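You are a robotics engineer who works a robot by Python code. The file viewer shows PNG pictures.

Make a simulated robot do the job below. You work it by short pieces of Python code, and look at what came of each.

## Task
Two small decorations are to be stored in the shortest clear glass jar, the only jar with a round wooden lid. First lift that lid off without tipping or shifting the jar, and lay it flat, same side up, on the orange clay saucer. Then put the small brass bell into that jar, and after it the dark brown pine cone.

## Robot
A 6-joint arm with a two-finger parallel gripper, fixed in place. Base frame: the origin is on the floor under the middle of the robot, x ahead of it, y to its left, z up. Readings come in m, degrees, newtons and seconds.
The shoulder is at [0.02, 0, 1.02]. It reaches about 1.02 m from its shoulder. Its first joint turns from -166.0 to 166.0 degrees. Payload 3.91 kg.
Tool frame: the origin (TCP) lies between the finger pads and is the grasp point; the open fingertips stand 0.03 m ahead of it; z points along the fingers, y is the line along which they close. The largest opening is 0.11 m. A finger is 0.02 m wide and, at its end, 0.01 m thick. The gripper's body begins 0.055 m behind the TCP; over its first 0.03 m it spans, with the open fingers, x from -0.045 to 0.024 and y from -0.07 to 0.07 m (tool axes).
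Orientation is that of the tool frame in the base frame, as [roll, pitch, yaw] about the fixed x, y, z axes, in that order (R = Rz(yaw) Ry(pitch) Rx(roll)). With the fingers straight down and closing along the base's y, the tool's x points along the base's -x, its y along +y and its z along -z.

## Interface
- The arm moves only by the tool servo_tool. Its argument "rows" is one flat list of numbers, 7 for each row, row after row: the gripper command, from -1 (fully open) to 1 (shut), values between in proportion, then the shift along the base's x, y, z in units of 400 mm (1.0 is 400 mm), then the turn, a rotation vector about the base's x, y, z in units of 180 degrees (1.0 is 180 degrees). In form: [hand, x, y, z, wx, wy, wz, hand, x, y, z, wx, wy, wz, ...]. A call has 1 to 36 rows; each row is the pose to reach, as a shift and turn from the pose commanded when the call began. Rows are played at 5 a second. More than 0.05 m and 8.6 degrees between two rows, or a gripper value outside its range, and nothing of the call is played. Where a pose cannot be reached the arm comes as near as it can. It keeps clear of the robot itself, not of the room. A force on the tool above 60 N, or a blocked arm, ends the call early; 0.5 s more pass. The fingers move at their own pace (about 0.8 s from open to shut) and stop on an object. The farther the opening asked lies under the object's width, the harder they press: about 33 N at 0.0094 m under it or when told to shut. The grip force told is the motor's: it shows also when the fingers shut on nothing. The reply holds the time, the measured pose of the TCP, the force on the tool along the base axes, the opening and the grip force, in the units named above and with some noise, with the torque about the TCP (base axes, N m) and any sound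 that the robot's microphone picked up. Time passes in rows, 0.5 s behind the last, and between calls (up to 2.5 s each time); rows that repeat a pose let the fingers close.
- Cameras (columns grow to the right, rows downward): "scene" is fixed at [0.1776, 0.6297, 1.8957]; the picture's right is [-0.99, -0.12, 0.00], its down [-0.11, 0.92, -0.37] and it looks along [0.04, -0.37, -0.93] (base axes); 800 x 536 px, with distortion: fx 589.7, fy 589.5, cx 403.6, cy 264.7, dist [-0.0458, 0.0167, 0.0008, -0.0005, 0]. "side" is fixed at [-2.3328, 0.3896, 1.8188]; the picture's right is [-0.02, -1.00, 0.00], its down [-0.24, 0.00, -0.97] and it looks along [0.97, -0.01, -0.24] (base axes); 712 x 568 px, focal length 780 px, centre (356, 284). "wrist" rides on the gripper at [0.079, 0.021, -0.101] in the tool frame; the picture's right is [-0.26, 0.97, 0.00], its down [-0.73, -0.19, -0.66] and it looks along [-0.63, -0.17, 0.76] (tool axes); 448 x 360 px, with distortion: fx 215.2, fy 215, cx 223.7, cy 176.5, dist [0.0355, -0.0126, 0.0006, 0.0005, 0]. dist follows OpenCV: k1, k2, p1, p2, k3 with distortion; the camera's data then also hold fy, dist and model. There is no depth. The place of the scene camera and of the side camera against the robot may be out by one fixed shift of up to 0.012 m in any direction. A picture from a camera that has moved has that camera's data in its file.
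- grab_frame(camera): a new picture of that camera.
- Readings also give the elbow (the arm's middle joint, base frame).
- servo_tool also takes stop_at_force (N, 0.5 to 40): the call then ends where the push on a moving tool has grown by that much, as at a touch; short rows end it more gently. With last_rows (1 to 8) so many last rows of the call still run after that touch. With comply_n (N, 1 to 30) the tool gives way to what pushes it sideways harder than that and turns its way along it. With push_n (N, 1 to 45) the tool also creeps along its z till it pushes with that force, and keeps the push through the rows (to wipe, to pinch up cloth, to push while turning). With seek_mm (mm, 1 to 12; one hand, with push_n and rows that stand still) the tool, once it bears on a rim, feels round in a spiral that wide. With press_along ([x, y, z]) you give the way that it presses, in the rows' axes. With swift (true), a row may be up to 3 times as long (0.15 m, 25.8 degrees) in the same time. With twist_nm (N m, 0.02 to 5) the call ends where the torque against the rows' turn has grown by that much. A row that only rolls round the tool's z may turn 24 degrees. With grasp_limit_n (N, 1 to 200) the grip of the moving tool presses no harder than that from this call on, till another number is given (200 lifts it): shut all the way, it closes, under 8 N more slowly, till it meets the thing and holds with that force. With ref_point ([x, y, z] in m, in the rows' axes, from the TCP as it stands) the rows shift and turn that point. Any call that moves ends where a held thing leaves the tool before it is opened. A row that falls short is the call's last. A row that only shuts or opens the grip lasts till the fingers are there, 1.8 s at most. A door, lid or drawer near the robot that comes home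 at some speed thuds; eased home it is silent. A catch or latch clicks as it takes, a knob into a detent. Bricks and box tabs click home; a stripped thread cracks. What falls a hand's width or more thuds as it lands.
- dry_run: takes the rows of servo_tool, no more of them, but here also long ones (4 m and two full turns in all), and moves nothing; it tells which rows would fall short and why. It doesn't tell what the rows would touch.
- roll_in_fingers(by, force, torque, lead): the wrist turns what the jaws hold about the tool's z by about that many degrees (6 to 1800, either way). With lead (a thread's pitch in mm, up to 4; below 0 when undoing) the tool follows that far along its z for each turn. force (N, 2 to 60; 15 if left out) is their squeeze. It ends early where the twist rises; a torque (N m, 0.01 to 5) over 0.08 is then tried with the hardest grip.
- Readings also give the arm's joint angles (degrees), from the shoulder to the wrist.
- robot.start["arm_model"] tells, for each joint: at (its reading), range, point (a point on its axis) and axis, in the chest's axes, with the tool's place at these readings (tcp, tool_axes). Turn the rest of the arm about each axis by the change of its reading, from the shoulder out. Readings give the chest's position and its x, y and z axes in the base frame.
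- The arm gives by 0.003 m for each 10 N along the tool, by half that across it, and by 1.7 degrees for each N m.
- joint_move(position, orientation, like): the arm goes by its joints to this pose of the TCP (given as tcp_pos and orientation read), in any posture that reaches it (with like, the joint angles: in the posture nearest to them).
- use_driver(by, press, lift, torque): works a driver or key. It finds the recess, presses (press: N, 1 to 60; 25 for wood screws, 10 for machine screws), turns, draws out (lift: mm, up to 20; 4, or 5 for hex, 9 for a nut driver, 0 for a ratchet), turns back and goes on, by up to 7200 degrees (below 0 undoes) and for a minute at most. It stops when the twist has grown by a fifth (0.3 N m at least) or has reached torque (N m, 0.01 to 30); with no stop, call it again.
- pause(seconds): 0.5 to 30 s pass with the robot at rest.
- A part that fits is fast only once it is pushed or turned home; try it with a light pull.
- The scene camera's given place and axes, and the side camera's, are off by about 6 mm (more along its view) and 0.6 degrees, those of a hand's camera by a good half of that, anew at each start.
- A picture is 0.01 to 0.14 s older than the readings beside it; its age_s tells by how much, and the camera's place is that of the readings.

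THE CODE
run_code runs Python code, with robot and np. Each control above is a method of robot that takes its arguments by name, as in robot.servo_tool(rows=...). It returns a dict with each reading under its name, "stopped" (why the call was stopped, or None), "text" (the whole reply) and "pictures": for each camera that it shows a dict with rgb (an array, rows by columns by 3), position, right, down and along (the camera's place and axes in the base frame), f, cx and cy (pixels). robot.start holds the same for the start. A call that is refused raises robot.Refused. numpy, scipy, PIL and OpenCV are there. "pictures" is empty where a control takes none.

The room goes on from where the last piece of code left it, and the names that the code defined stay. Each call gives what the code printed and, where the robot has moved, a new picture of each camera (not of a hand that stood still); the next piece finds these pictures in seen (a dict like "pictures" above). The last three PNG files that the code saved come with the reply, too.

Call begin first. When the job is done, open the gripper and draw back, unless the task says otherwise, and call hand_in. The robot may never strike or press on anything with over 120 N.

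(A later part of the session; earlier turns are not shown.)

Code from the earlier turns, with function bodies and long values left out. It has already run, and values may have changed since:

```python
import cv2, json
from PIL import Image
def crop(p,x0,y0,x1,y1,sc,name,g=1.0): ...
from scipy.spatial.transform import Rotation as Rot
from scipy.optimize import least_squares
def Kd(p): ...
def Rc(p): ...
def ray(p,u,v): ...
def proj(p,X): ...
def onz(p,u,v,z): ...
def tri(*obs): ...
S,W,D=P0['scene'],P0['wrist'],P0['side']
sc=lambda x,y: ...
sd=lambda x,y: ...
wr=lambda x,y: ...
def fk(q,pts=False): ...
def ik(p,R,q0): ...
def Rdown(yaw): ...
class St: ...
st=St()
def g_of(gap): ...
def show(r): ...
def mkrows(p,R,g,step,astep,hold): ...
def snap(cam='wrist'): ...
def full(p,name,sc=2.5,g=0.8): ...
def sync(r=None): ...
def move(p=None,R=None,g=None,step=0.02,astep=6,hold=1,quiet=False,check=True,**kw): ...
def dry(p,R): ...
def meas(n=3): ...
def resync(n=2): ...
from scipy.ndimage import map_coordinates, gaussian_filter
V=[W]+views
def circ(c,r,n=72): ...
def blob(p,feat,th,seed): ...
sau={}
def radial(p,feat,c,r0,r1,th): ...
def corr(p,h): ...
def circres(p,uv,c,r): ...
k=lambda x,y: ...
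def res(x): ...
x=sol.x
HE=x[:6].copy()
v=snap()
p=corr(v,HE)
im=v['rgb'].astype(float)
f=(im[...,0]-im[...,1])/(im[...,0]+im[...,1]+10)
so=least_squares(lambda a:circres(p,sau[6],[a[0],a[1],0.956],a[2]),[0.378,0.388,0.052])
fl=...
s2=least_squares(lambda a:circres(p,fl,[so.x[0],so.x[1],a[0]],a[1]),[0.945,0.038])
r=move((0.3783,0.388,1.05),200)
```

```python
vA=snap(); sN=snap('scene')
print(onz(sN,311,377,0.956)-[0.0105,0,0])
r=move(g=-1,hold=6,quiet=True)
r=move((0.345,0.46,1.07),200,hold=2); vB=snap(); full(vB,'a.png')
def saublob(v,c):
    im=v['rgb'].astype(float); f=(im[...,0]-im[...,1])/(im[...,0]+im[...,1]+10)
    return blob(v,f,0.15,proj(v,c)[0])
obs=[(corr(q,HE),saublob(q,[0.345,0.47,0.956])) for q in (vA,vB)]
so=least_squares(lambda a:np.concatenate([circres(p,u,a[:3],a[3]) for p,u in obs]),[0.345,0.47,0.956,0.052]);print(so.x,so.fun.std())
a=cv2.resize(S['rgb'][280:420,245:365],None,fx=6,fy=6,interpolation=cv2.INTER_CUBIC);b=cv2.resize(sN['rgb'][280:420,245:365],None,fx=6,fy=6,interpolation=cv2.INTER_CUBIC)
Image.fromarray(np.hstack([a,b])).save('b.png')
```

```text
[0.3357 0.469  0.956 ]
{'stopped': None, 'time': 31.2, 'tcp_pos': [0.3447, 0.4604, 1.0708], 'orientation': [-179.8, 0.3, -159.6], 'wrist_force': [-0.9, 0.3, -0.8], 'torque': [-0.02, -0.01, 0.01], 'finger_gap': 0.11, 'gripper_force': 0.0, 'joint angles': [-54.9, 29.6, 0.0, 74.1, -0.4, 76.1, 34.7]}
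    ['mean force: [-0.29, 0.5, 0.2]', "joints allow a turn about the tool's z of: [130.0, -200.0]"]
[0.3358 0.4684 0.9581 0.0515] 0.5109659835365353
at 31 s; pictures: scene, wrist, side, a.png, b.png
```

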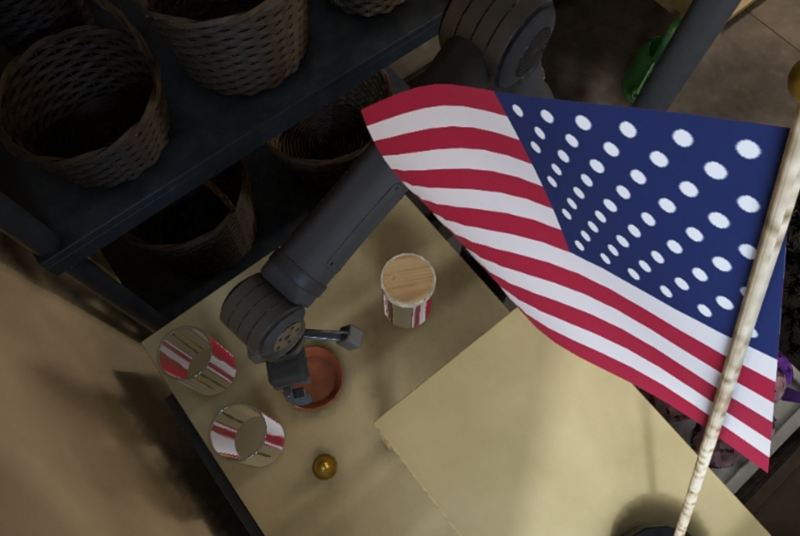

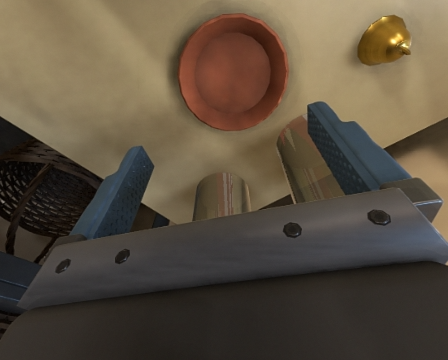

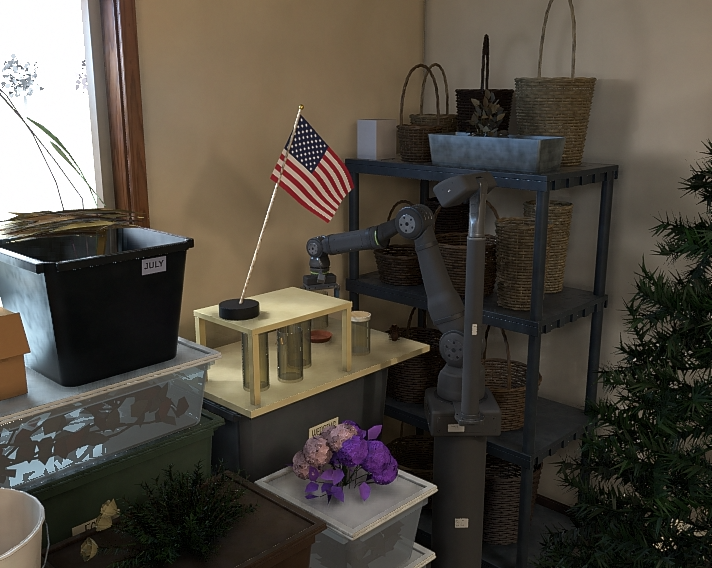

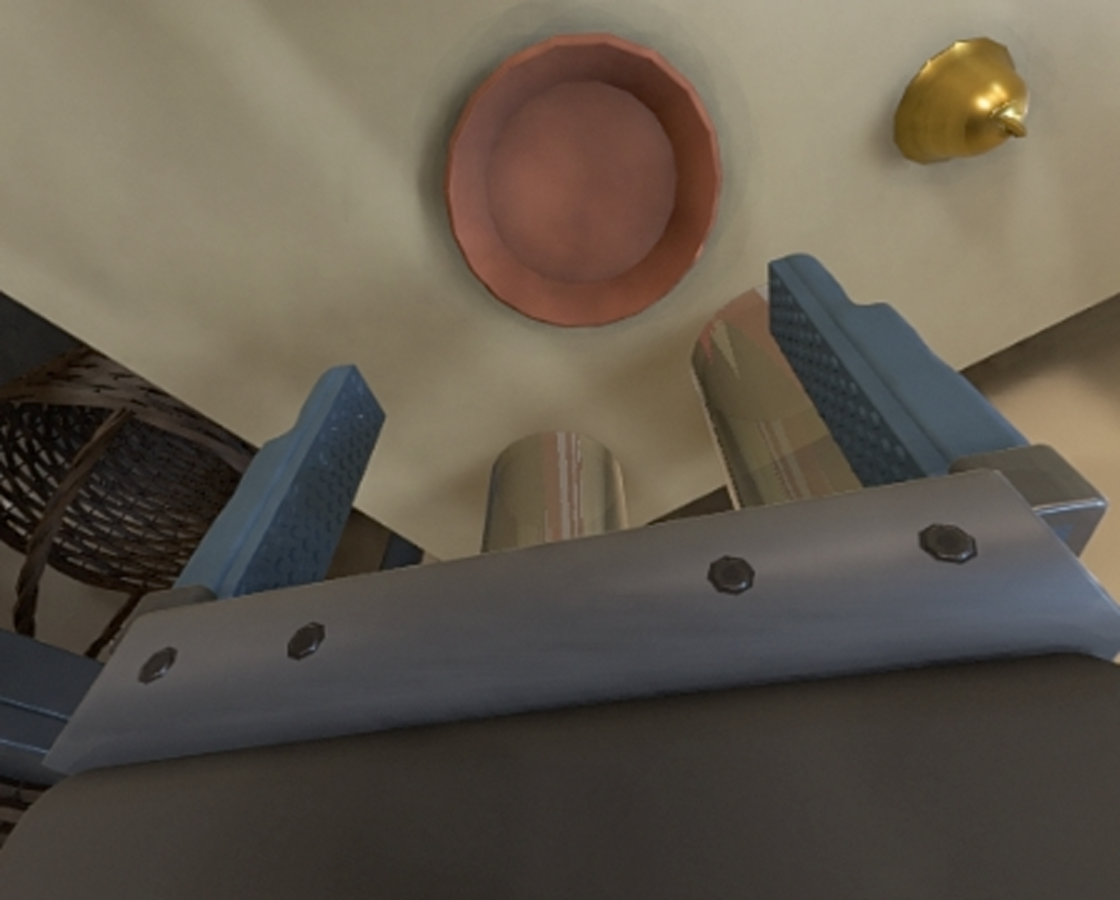

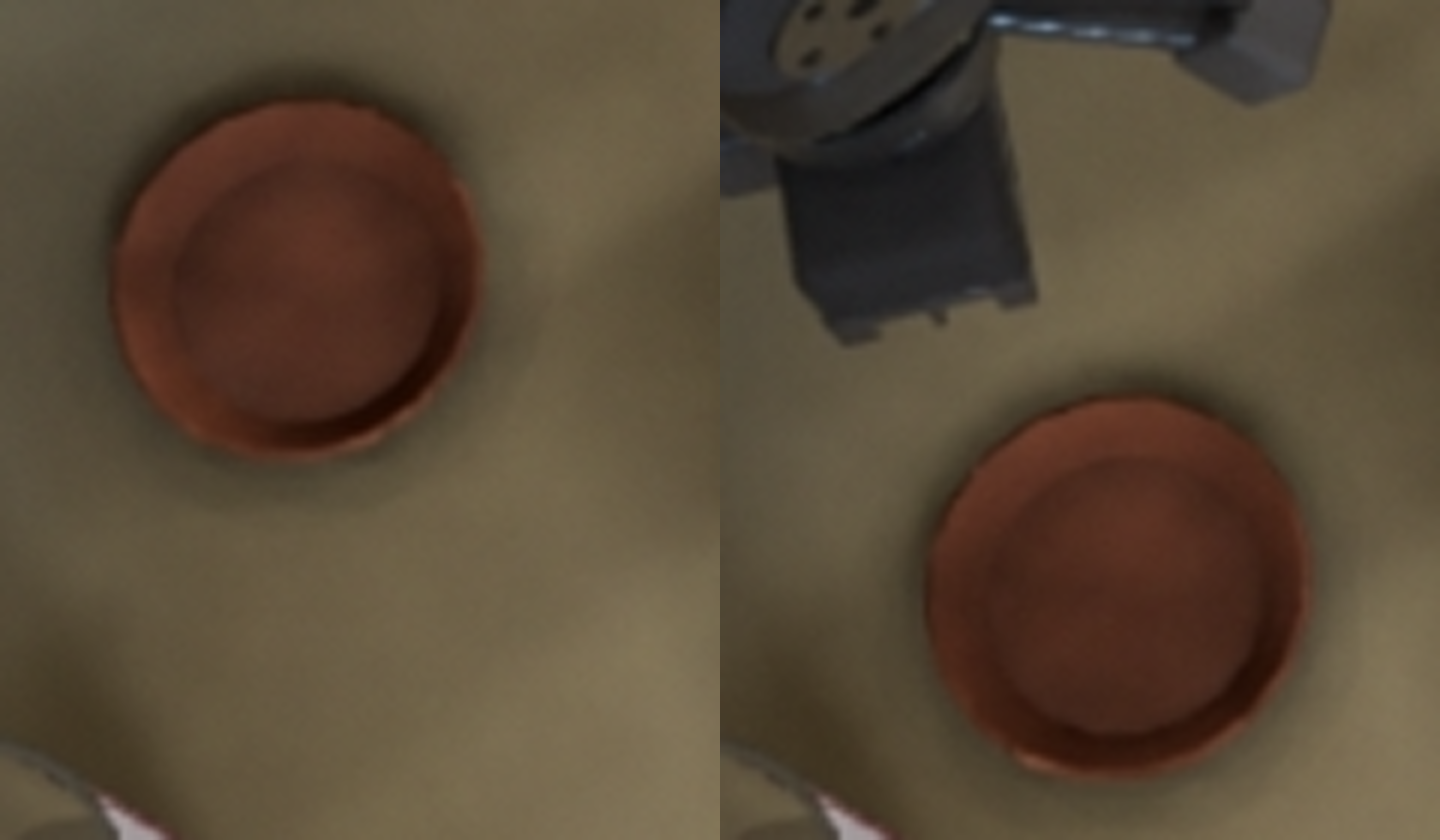

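```python
def rect(p,c,half=0.06,n=400):
    a=np.linspace(-half,half,n); X,Y=np.meshgrid(a,-a)
    uv=proj(p,np.c_[X.ravel()+c[0],Y.ravel()+c[1],np.full(n*n,c[2])]).reshape(n,n,2).astype(np.float32)
    return cv2.remap(p['rgb'],uv[...,0],uv[...,1],cv2.INTER_CUBIC)
r=move((0.3358,0.4684,1.07),200,hold=1,quiet=True)
r=move((0.3358,0.4684,1.05),200,hold=2,quiet=True); vC=snap()
def tex(p,c):
    im=rect(corr(p,HE),c).astype(float)[...,0]
    yy,xx=np.mgrid[:400,:400]; m=(np.hypot(xx-199.5,yy-199.5)<112).astype(float)
    lo=gaussian_filter(im*m,45)/(gaussian_filter(m,45)+1e-6); hi=gaussian_filter(im*m,4)/(gaussian_filter(m,4)+1e-6)
    return (hi/(lo+1e-6)-1)*m
T0=tex(V[6],[0.3783,0.3881,0.943]);T1=tex(vC,[0.3358,0.4684,0.943])
def turn(T0,T1):
    sc_=[(np.corrcoef(cv2.warpAffine(T0,cv2.getRotationMatrix2D((199.5,199.5),a,1),(400,400)).ravel(),T1.ravel())[0,1],a) for a in range(-180,180,3)]
    return sorted(sc_)[::-1][:4]
print(turn(T0,T1))
Image.fromarray(np.vstack([np.hstack([rect(corr(V[6],HE),[0.3783,0.3881,0.957]),rect(corr(vC,HE),[0.3358,0.4684,0.957])]),np.repeat(np.clip(128+np.hstack([T0,T1])*900,0,255).astype(np.uint8)[...,None],3,2)])).save('a.png')
r=move((0.3358,0.4684,1.05),240,hold=2); vD=snap(); full(vD,'b.png')
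obs=[(corr(q,HE),saublob(q,[0.336,0.468,0.956])) for q in (vA,vB,vC,vD)]
so=least_squares(lambda a:np.concatenate([circres(p,u,a[:3],a[3]) for p,u in obs]),[0.345,0.47,0.956,0.052]);print(so.x,so.fun.std())
```

```text
[(np.float64(0.9533231696280102), 0), (np.float64(0.945952152983821), -3), (np.float64(0.942679920176765), 3), (np.float64(0.9286389518909584), -6)]
{'stopped': None, 'time': 35.1, 'tcp_pos': [0.336, 0.4688, 1.0521], 'orientation': [-179.9, 0.5, -119.9], 'wrist_force': [-0.3, 0.0, 0.7], 'torque': [-0.01, -0.02, 0.02], 'finger_gap': 0.11, 'gripper_force': 0.0, 'joint angles': [-56.1, 30.6, 0.0, 75.7, -0.2, 73.3, -3.9]}
    ['mean force: [0.21, -0.02, 0.14]', "joints allow a turn about the tool's z of: [170.0, -160.0]"]
[0.3354 0.4677 0.9582 0.0517] 1.0652997032792817
at 35 s; pictures: scene, wrist, side, a.png, b.png
```

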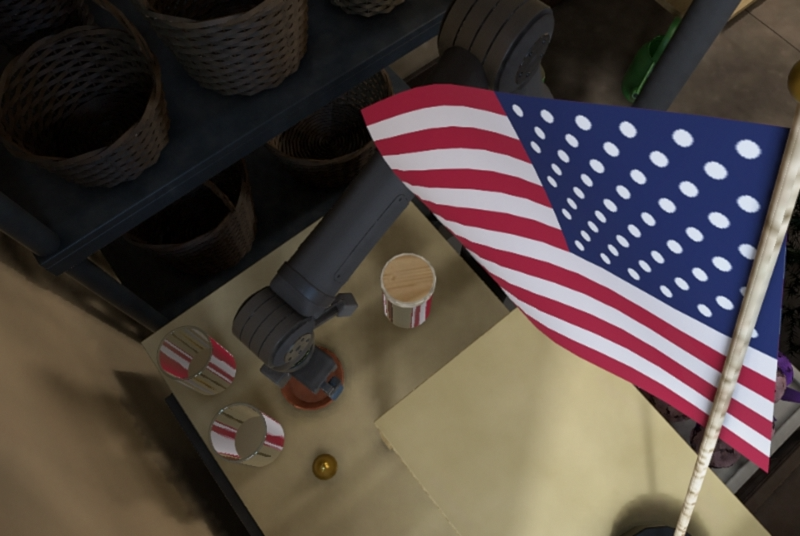

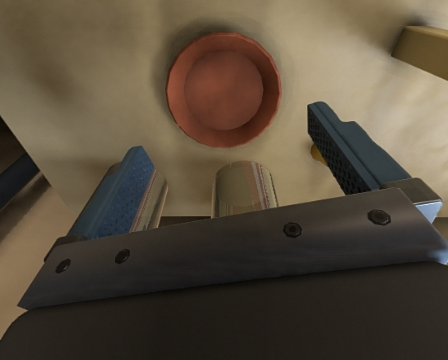

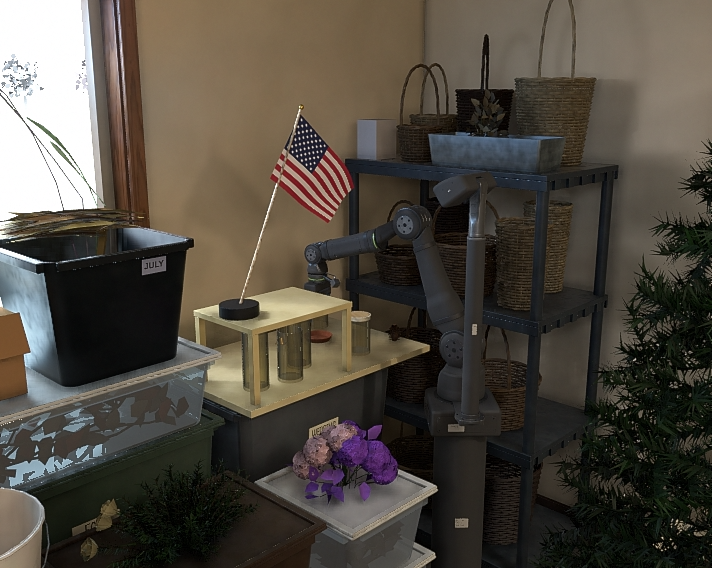

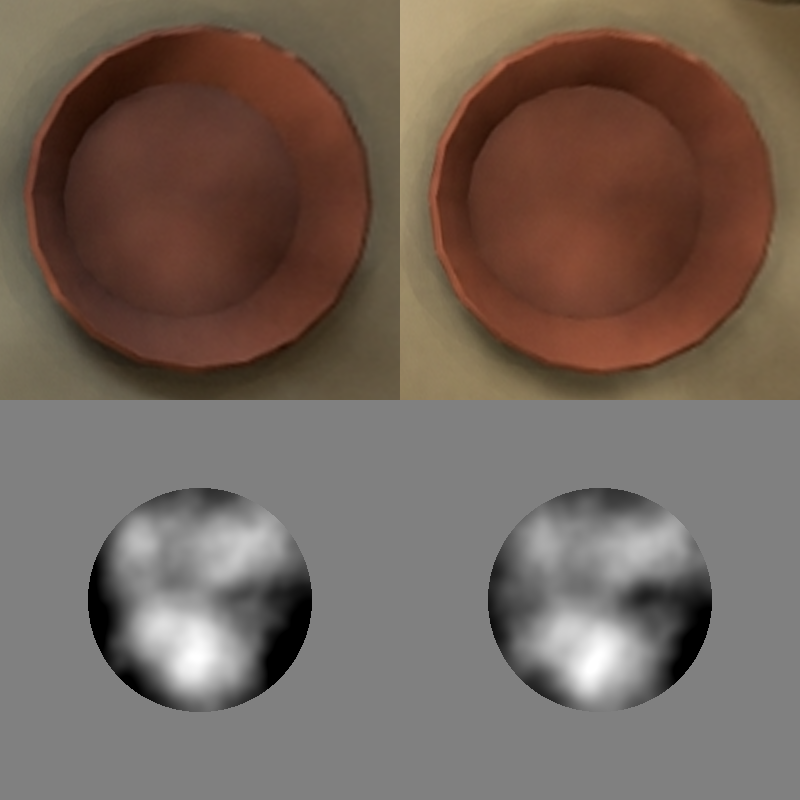

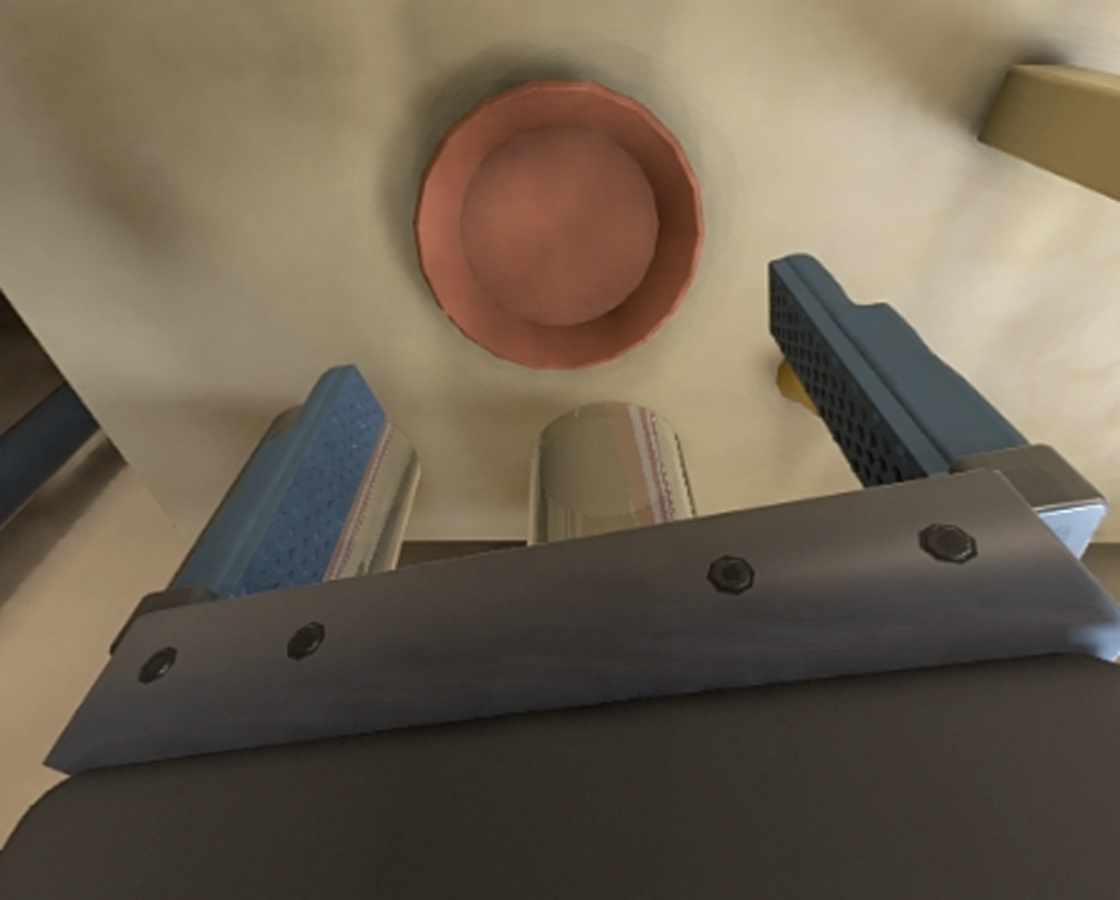

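```python
resync(2); print(st.p,Rot.from_matrix(st.R).as_euler('xyz',degrees=True))
r=move((0.3356,0.468,1.002),240,step=0.008,hold=2); vE=snap(); full(vE,'a.png')
p=corr(vE,HE)
so=least_squares(lambda a:circres(p,saublob(vE,[0.336,0.468,0.958]),[a[0],a[1],0.9582],a[2]),[0.335,0.468,0.052]);print(so.x,so.fun.std())
```

```text
[0.336  0.4688 1.0521] [-179.8    0.4 -120. ]
{'stopped': None, 'time': 38.2, 'tcp_pos': [0.3355, 0.4672, 1.0013], 'orientation': [179.9, 0.0, -120.0], 'wrist_force': [-0.2, -0.3, 0.4], 'torque': [-0.01, -0.01, -0.01], 'finger_gap': 0.11, 'gripper_force': 0.0, 'joint angles': [-55.9, 33.4, 0.0, 79.2, 0.2, 67.4, -4.2]}
    ['mean force: [0.11, 0.31, -0.15]', "joints allow a turn about the tool's z of: [170.0, -160.0]"]
[0.3348 0.4695 0.0518] 0.34741029405940244
at 38 s; pictures: scene, wrist, side, a.png
```

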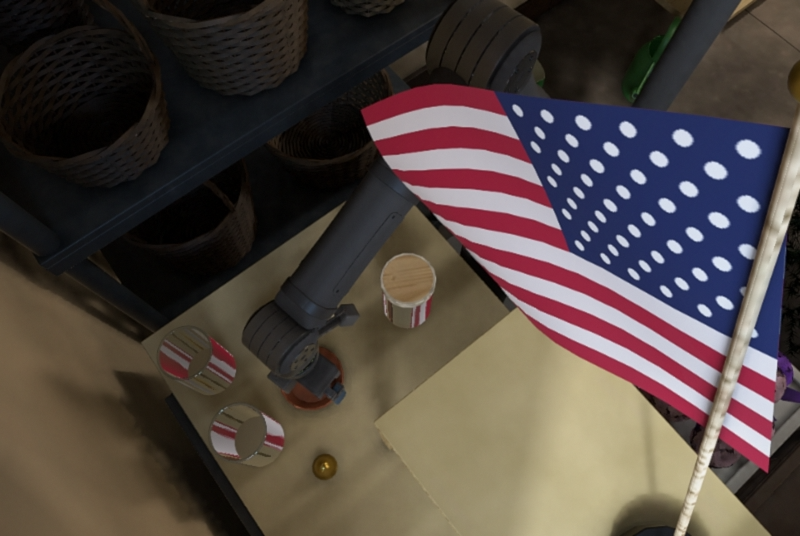

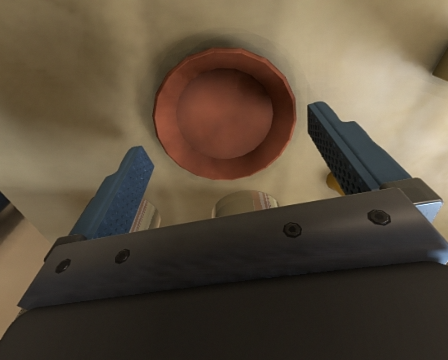

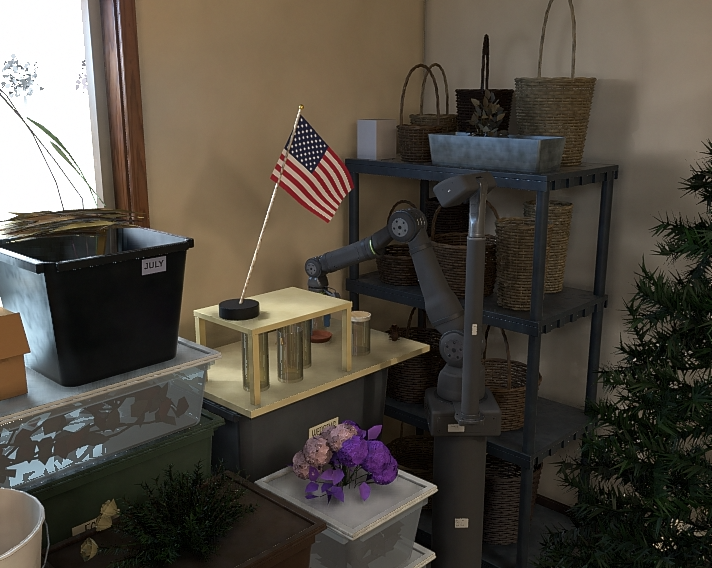

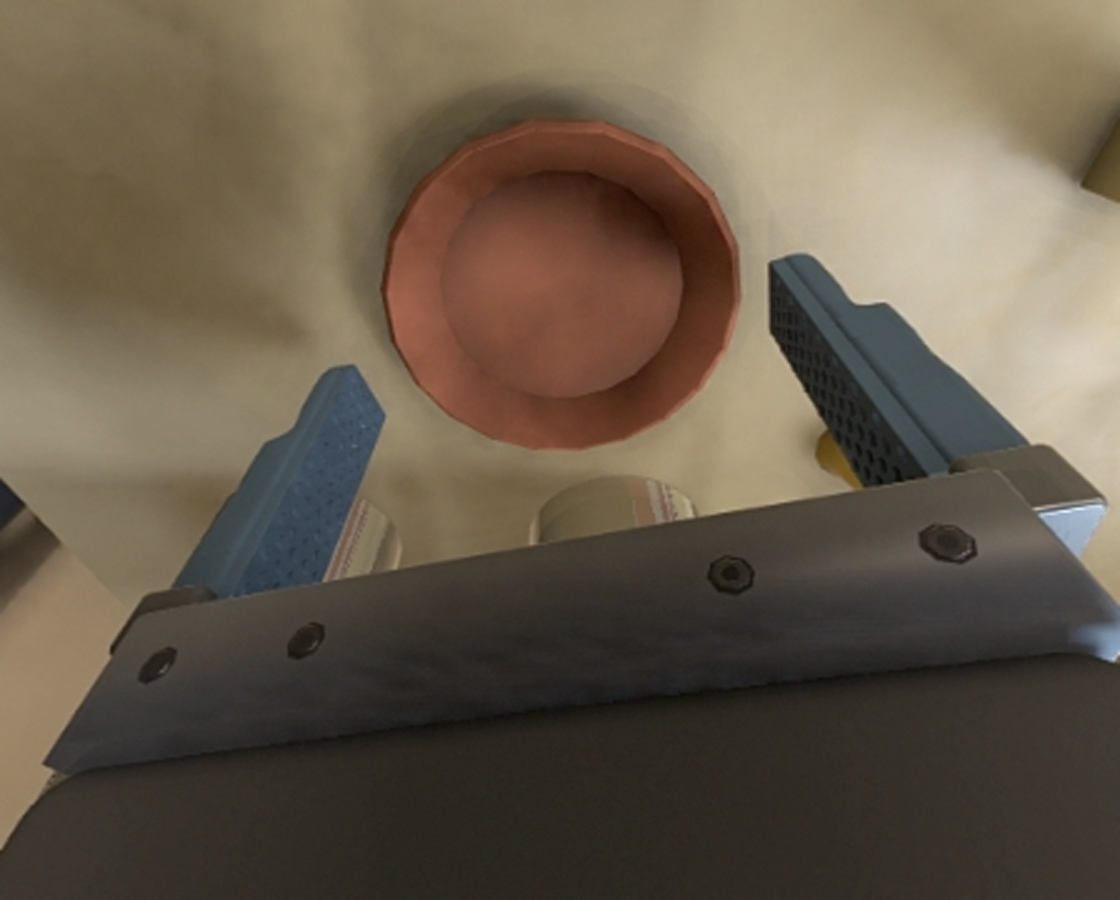

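```python
r=move((0.3350,0.4695,0.995),240,step=0.003,hold=1,quiet=True)
r=move((0.3350,0.4695,0.979),240,step=0.002,hold=1,stop_at_force=3); vE=snap(); full(vE,'a.png')
p=corr(vE,HE)
so=least_squares(lambda a:circres(p,saublob(vE,[0.336,0.468,0.958]),[a[0],a[1],a[2]],0.0517),[0.335,0.468,0.958]);print(so.x,so.fun.std())
```

```text
{'stopped': None, 'time': 41.7, 'tcp_pos': [0.3341, 0.47, 0.9768], 'orientation': [179.9, 0.1, -120.0], 'wrist_force': [0.5, -0.1, 0.3], 'torque': [0.02, 0.0, 0.01], 'finger_gap': 0.11, 'gripper_force': 0.1, 'joint angles': [-56.1, 35.0, 0.0, 80.5, 0.3, 64.5, -4.1]}
    ["joints allow a turn about the tool's z of: [170.0, -160.0]"]
[0.3353 0.4673 0.9583] 0.42060647717204824
at 42 s; pictures: scene, wrist, side, a.png
```

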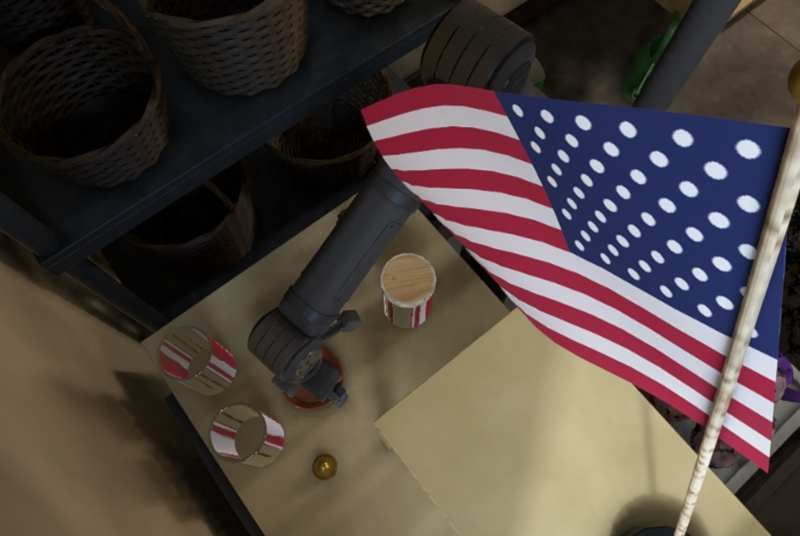

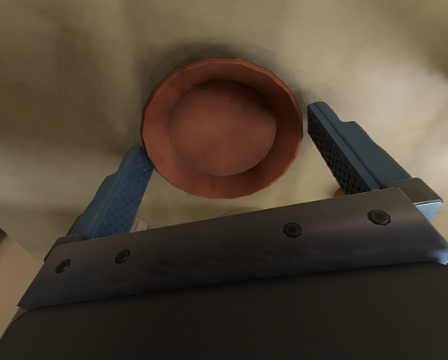

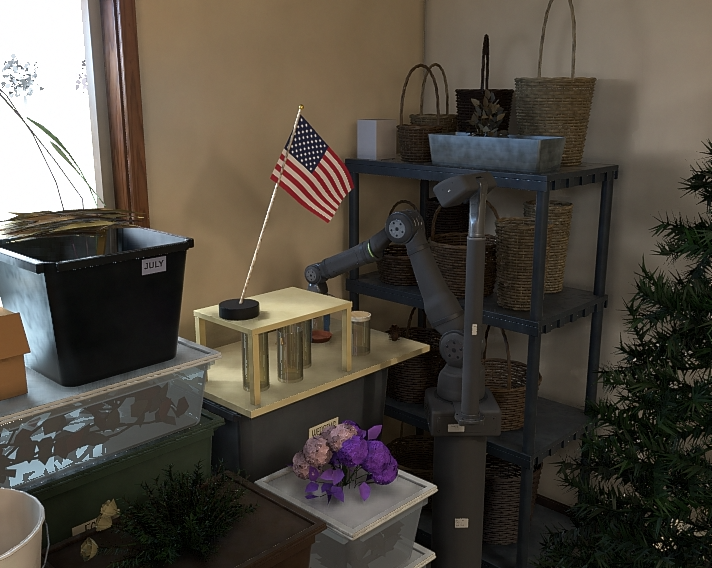

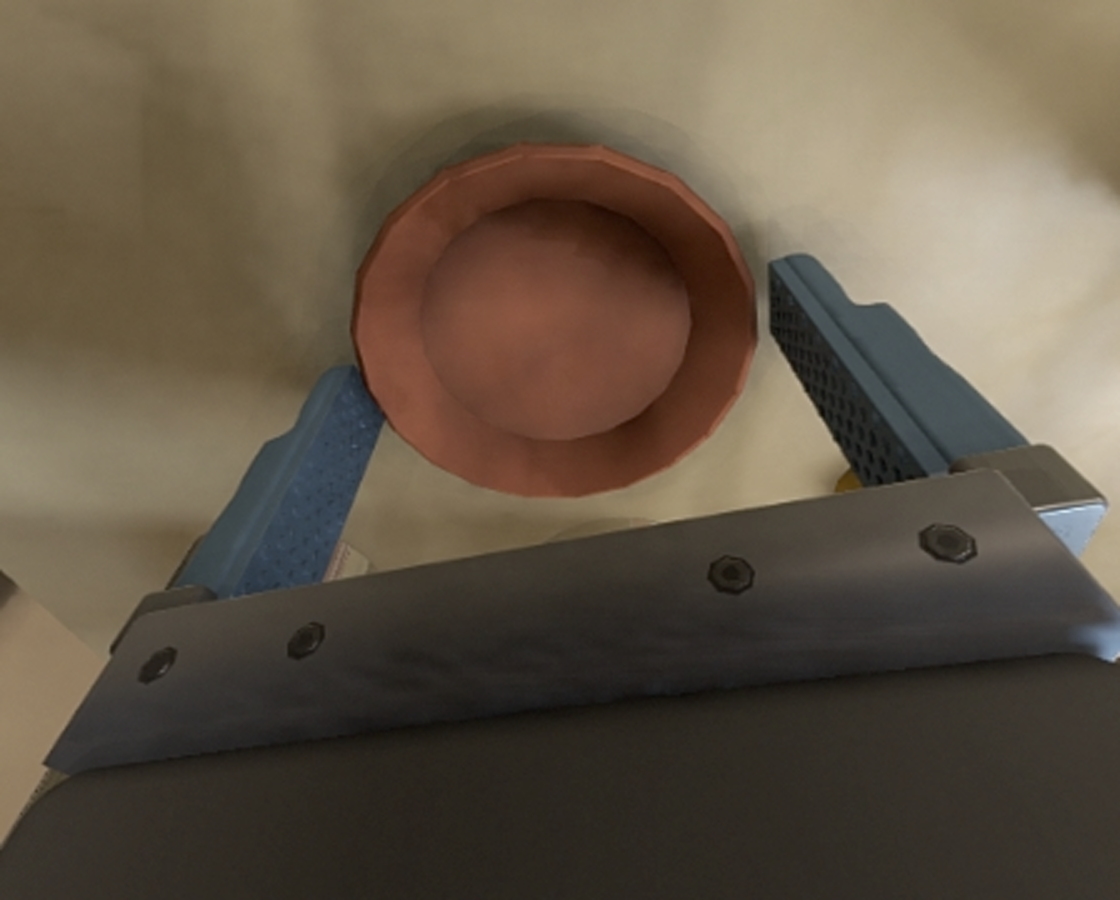

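```python
r=move(g=1,hold=8,grasp_limit_n=7)
r=move(st.p+[0,0,0.012],step=0.003,hold=3); v=snap(); full(v,'a.png')
```

```text
{'stopped': None, 'time': 44.9, 'tcp_pos': [0.334, 0.47, 0.9769], 'orientation': [179.9, 0.1, -120.0], 'wrist_force': [0.2, -0.4, 0.7], 'torque': [0.03, 0.01, 0.0], 'finger_gap': 0.1018, 'gripper_force': 5.9, 'joint angles': [-56.1, 35.0, 0.0, 80.5, 0.3, 64.5, -4.1]}
    ['mean force: [-0.25, 0.03, -0.13]', "joints allow a turn about the tool's z of: [170.0, -160.0]"]
{'stopped': None, 'time': 46.8, 'tcp_pos': [0.335, 0.4685, 0.989], 'orientation': [179.9, 0.1, -120.0], 'wrist_force': [-0.5, 0.1, -0.7], 'torque': [-0.02, 0.02, 0.04], 'finger_gap': 0.1018, 'gripper_force': 5.9, 'joint angles': [-56.1, 34.1, 0.0, 79.8, 0.2, 66.0, -4.0]}
    ['mean force: [-0.06, 0.05, -0.76]', "joints allow a turn about the tool's z of: [170.0, -160.0]"]
at 47 s; pictures: scene, wrist, side, a.png
```

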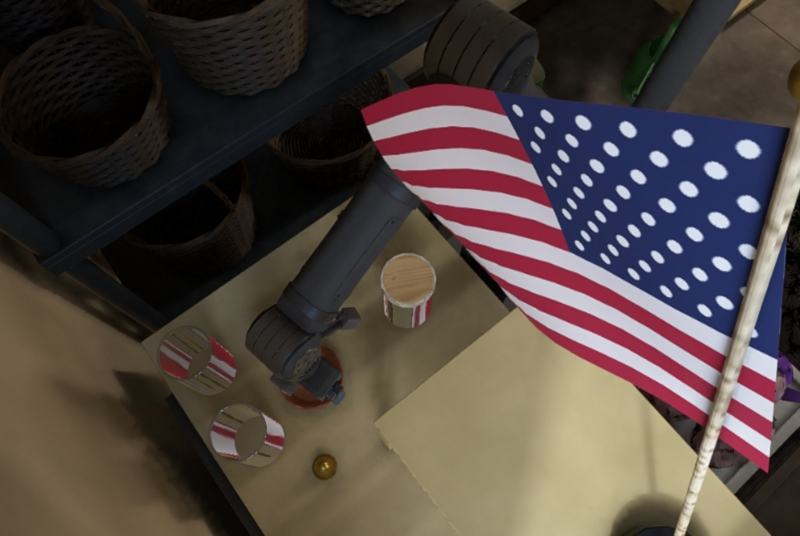

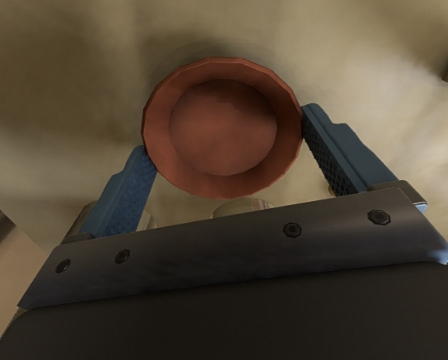

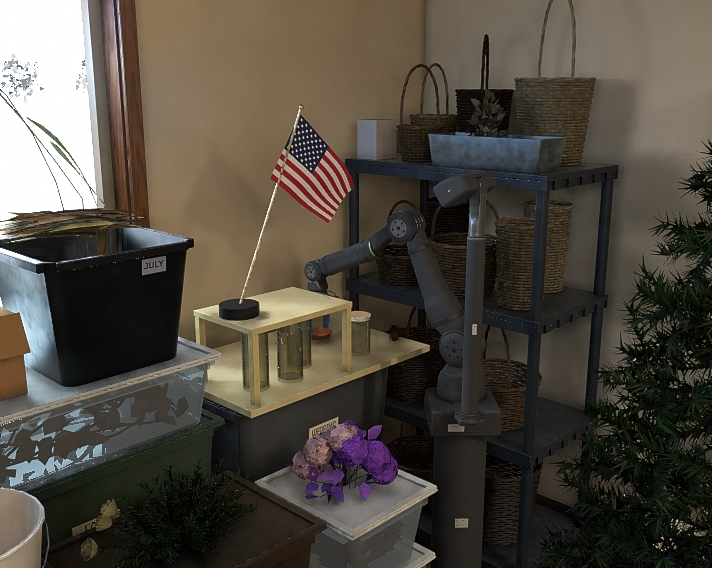

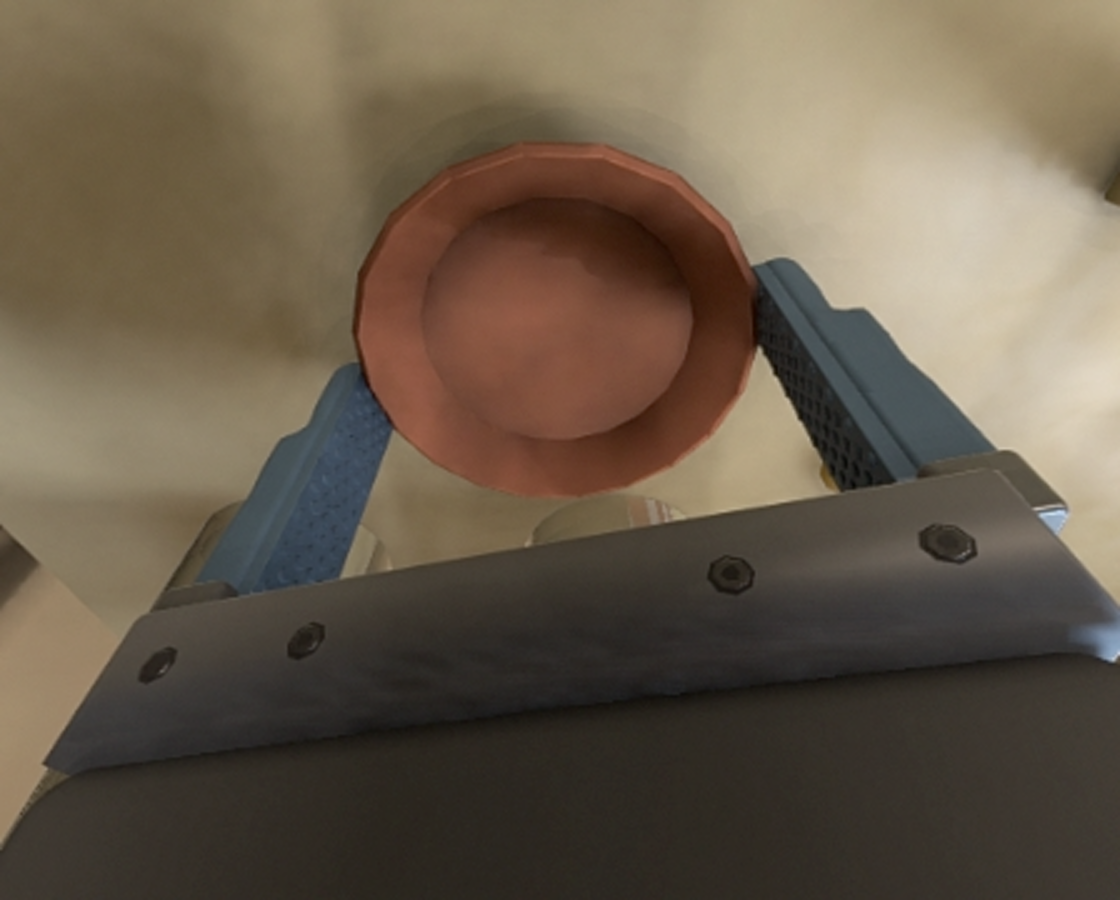

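```python
r=move((0.378,0.389,0.991),240,step=0.008,hold=2)
r=move((0.378,0.389,0.9775),240,step=0.001,hold=1,stop_at_force=2.5)
r=robot.pause(seconds=0.5);show(r)
```

```text
{'stopped': None, 'time': 50.3, 'tcp_pos': [0.3771, 0.3893, 0.9888], 'orientation': [179.9, -0.2, -119.9], 'wrist_force': [0.8, 0.1, -0.6], 'torque': [-0.01, 0.0, -0.01], 'finger_gap': 0.1018, 'gripper_force': 6.1, 'joint angles': [-47.5, 30.0, 0.0, 86.3, -0.1, 64.0, -12.5]}
    ['mean force: [-0.24, -0.22, -0.75]', "joints allow a turn about the tool's z of: [180.0, -160.0]"]
{'stopped': "stopped in row 17: the force on the tool changed by as much as was asked; the commanded pose now lies on the row's line, as far along as the tool got", 'time': 54.3, 'tcp_pos': [0.3771, 0.3885, 0.9781], 'orientation': [179.9, -0.2, -119.9], 'wrist_force': [-0.7, -0.6, 0.6], 'torque': [-0.02, 0.04, -0.01], 'finger_gap': 0.1018, 'gripper_force': 5.3, 'joint angles': [-47.4, 30.9, 0.0, 87.0, 0.0, 62.5, -12.7]}
    ["joints allow a turn about the tool's z of: [180.0, -160.0]", "stopped in row 17: the force on the tool changed by as much as was asked; the commanded pose now lies on the row's line, as far along as the tool got"]
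{'stopped': None, 'time': 54.8, 'tcp_pos': [0.377, 0.3885, 0.9781], 'orientation': [179.9, -0.2, -119.9], 'wrist_force': [0.5, 0.3, -0.7], 'torque': [0.0, 0.02, -0.01], 'finger_gap': 0.1018, 'gripper_force': 5.9, 'joint angles': [-47.4, 30.9, 0.0, 87.0, -0.1, 62.4, -12.6]}
    ['mean force: [0.69, -0.25, 0.17]']
at 55 s; pictures: scene, wrist, side
```

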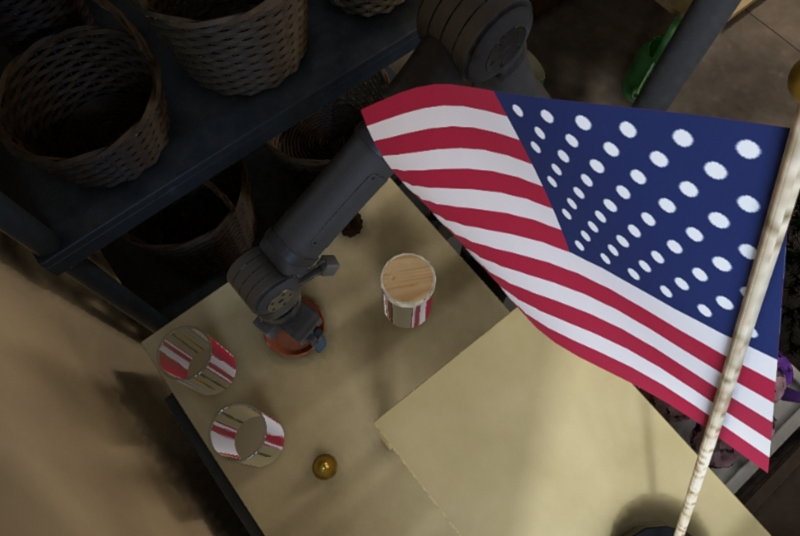

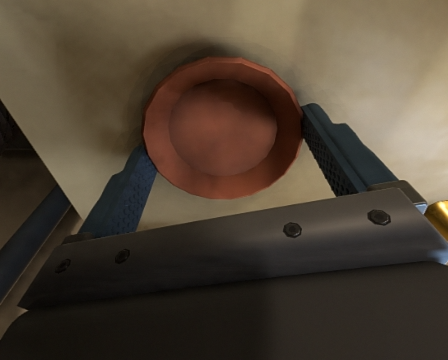

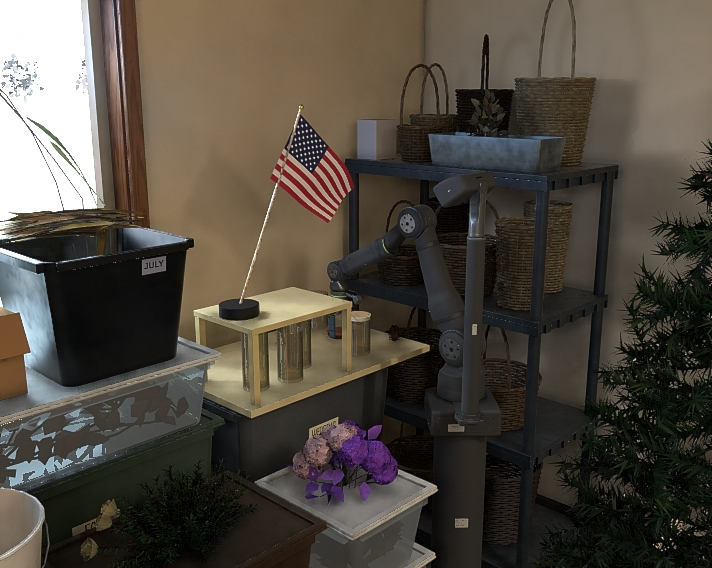

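```python
r=move(g=-1,hold=5)
r=move(st.p+[0,0,0.025],step=0.003,hold=1,quiet=True)
r=move((0.378,0.388,1.05),240,step=0.01,hold=2); v=snap(); full(v,'a.png')
p=corr(v,HE)
so=least_squares(lambda a:circres(p,saublob(v,[0.378,0.388,0.958]),[a[0],a[1],0.9583],a[2]),[0.378,0.388,0.052]);print(so.x,so.fun.std())
SAU2=so.x.copy()
print(turn(T0,tex(v,[so.x[0],so.x[1],0.943])))
```

```text
{'stopped': None, 'time': 56.5, 'tcp_pos': [0.3771, 0.3885, 0.9781], 'orientation': [179.9, -0.2, -119.9], 'wrist_force': [-0.3, 0.1, 0.1], 'torque': [0.0, 0.04, -0.01], 'finger_gap': 0.1098, 'gripper_force': 0.0, 'joint angles': [-47.4, 30.9, 0.0, 87.0, -0.1, 62.4, -12.6]}
    ['mean force: [0.08, 0.11, -0.27]', "joints allow a turn about the tool's z of: [180.0, -160.0]"]
{'stopped': None, 'time': 60.7, 'tcp_pos': [0.3776, 0.388, 1.0484], 'orientation': [179.9, -0.2, -119.9], 'wrist_force': [0.8, 0.2, 0.0], 'torque': [-0.02, 0.0, -0.02], 'finger_gap': 0.1098, 'gripper_force': 0.1, 'joint angles': [-47.3, 26.3, 0.0, 82.2, -0.1, 71.8, -12.7]}
    ['mean force: [-0.35, 0.18, -0.06]', "joints allow a turn about the tool's z of: [180.0, -160.0]"]
[0.3775 0.3875 0.0517] 0.3497492415414402
[(np.float64(0.8799838347668214), 9), (np.float64(0.877187712741787), 6), (np.float64(0.874257178373352), 12), (np.float64(0.865229912007842), 3)]
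at 61 s; pictures: scene, wrist, side, a.png
```

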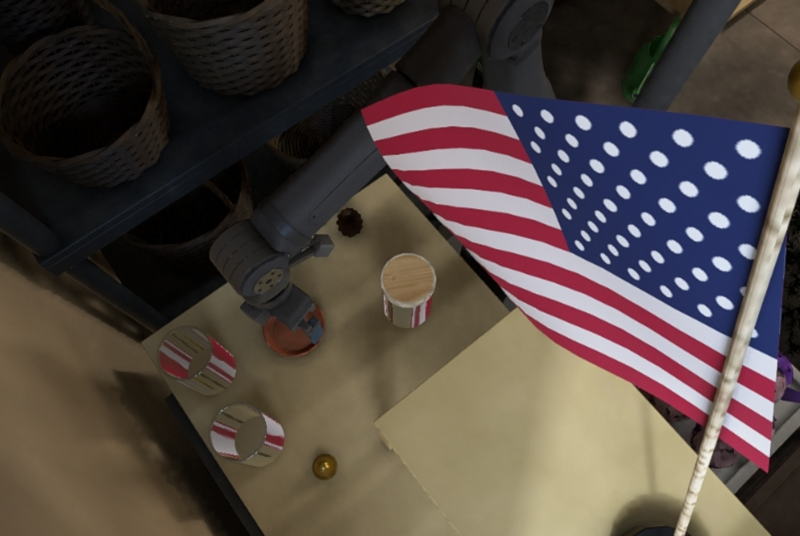

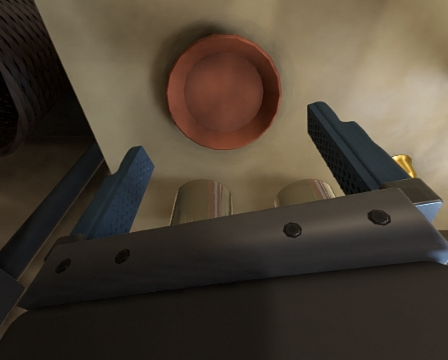

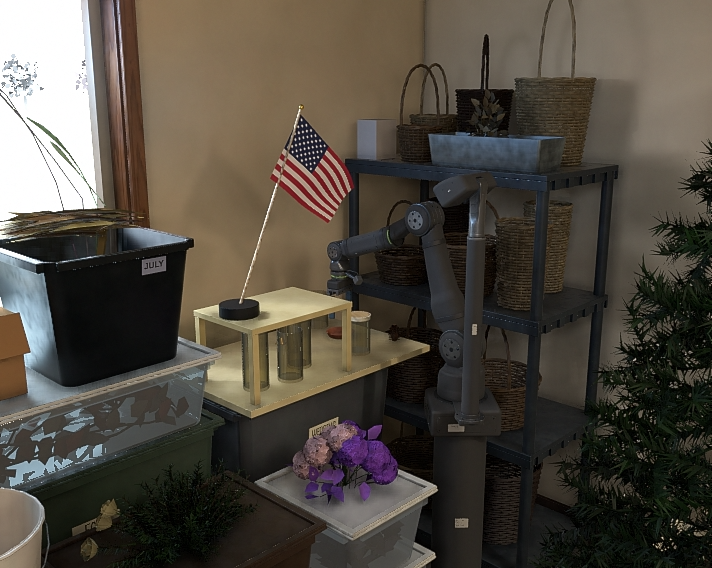

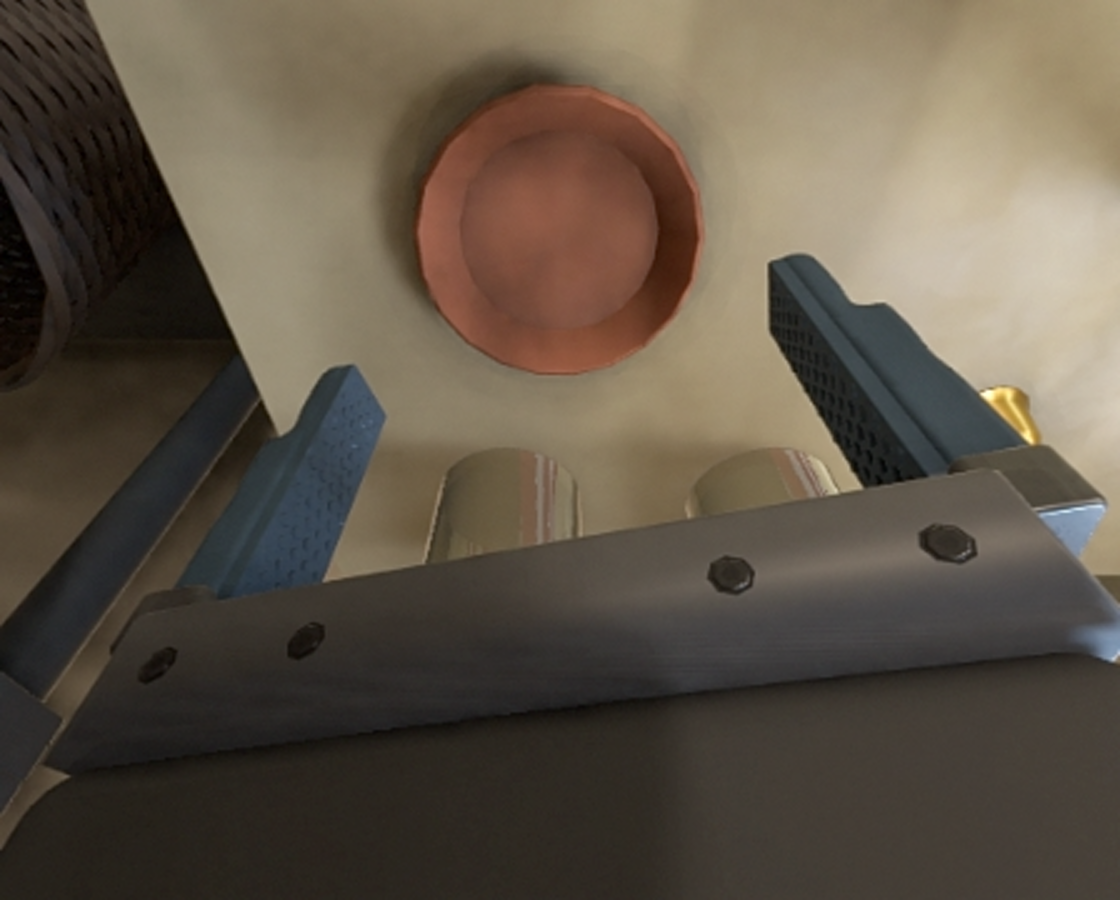

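```python
def Rtilt(yaw,t):  # fingers lean toward tool -x (away from the camera) by t degrees
    return Rdown(yaw)@Rot.from_euler('y',-t,degrees=True).as_matrix()
Rv=Rtilt(325,32); print(Rv[:,2])
pv=np.array((0.285,0.255,1.11))
q,c=ik(pv,Rv,st.q);print(q.round(0),c,fk(q,True)[2][[3,5,6]], pv+Rv@[0.079,0.021,-0.101])
r=move((0.36,0.36,1.15),240,quiet=True)
r=move((0.30,0.27,1.15),325)
dry(pv,Rv)
```

```text
[-0.4341  0.3039 -0.848 ]
[ -29.    9.    0.  100.   28.   87. -122.] 2.5734811445795486e-19 [[0.0495 0.016  1.4398]
 [0.374  0.1926 1.2838]
 [0.3436 0.214  1.2245]] [0.3717 0.1687 1.1538]
{'stopped': None, 'time': 66.7, 'tcp_pos': [0.3007, 0.2704, 1.1496], 'orientation': [-179.8, -0.2, -35.1], 'wrist_force': [-0.4, -0.7, 0.3], 'torque': [-0.02, 0.01, 0.0], 'finger_gap': 0.1098, 'gripper_force': 0.1, 'joint angles': [-43.9, 3.7, 0.0, 94.5, -0.2, 81.7, -101.0]}
    ["joints allow a turn about the tool's z of: [270.0, -70.0]"]
every row is in reach
at 67 s; pictures: scene, wrist, side
```

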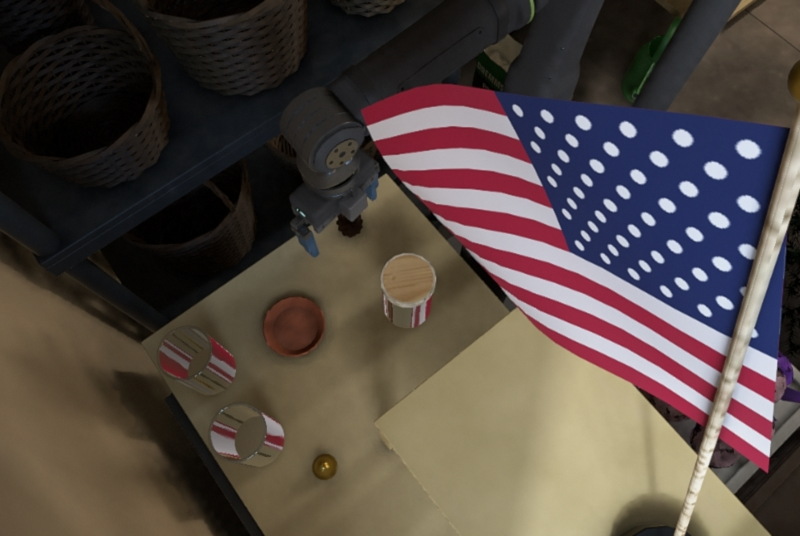

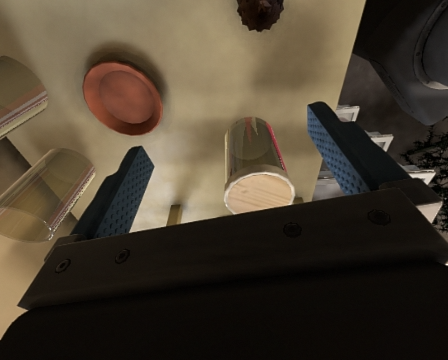

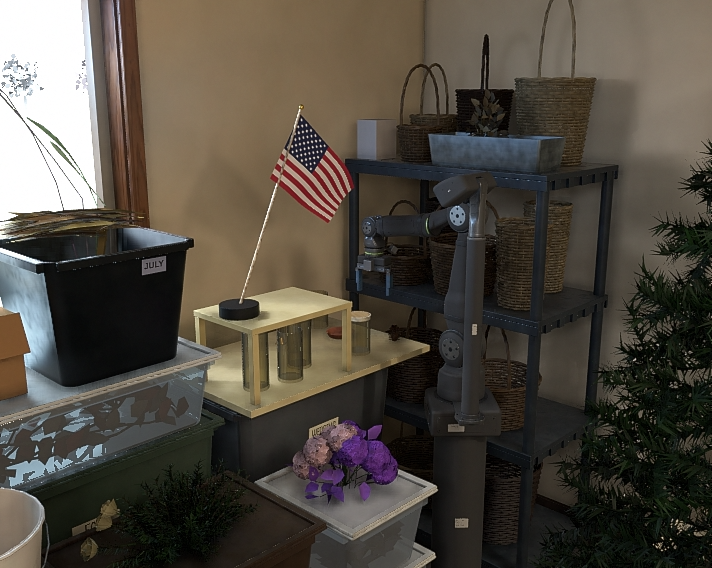

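```python
r=move(pv,Rv,astep=4,hold=2); vL=snap(); full(vL,'a.png')
c=proj(corr(vL,HE),[0.198,0.326,1.05])[0].astype(int);print(c)
crop(vL,c[0]-60,max(0,c[1]-80),c[0]+60,c[1]+50,8,'b.png',0.8)
```

```text
{'stopped': None, 'time': 69.2, 'tcp_pos': [0.287, 0.2555, 1.1094], 'orientation': [180.0, 32.1, -35.1], 'wrist_force': [-0.4, 0.2, -0.8], 'torque': [0.03, -0.02, 0.01], 'finger_gap': 0.1098, 'gripper_force': 0.1, 'joint angles': [-28.5, 8.9, 0.0, 99.8, 28.4, 87.3, -121.9]}
    ['mean force: [0.19, 0.22, -0.26]', "joints allow a turn about the tool's z of: [290.0, -50.0]"]
[230 148]
at 69 s; pictures: scene, wrist, side, a.png, b.png
```

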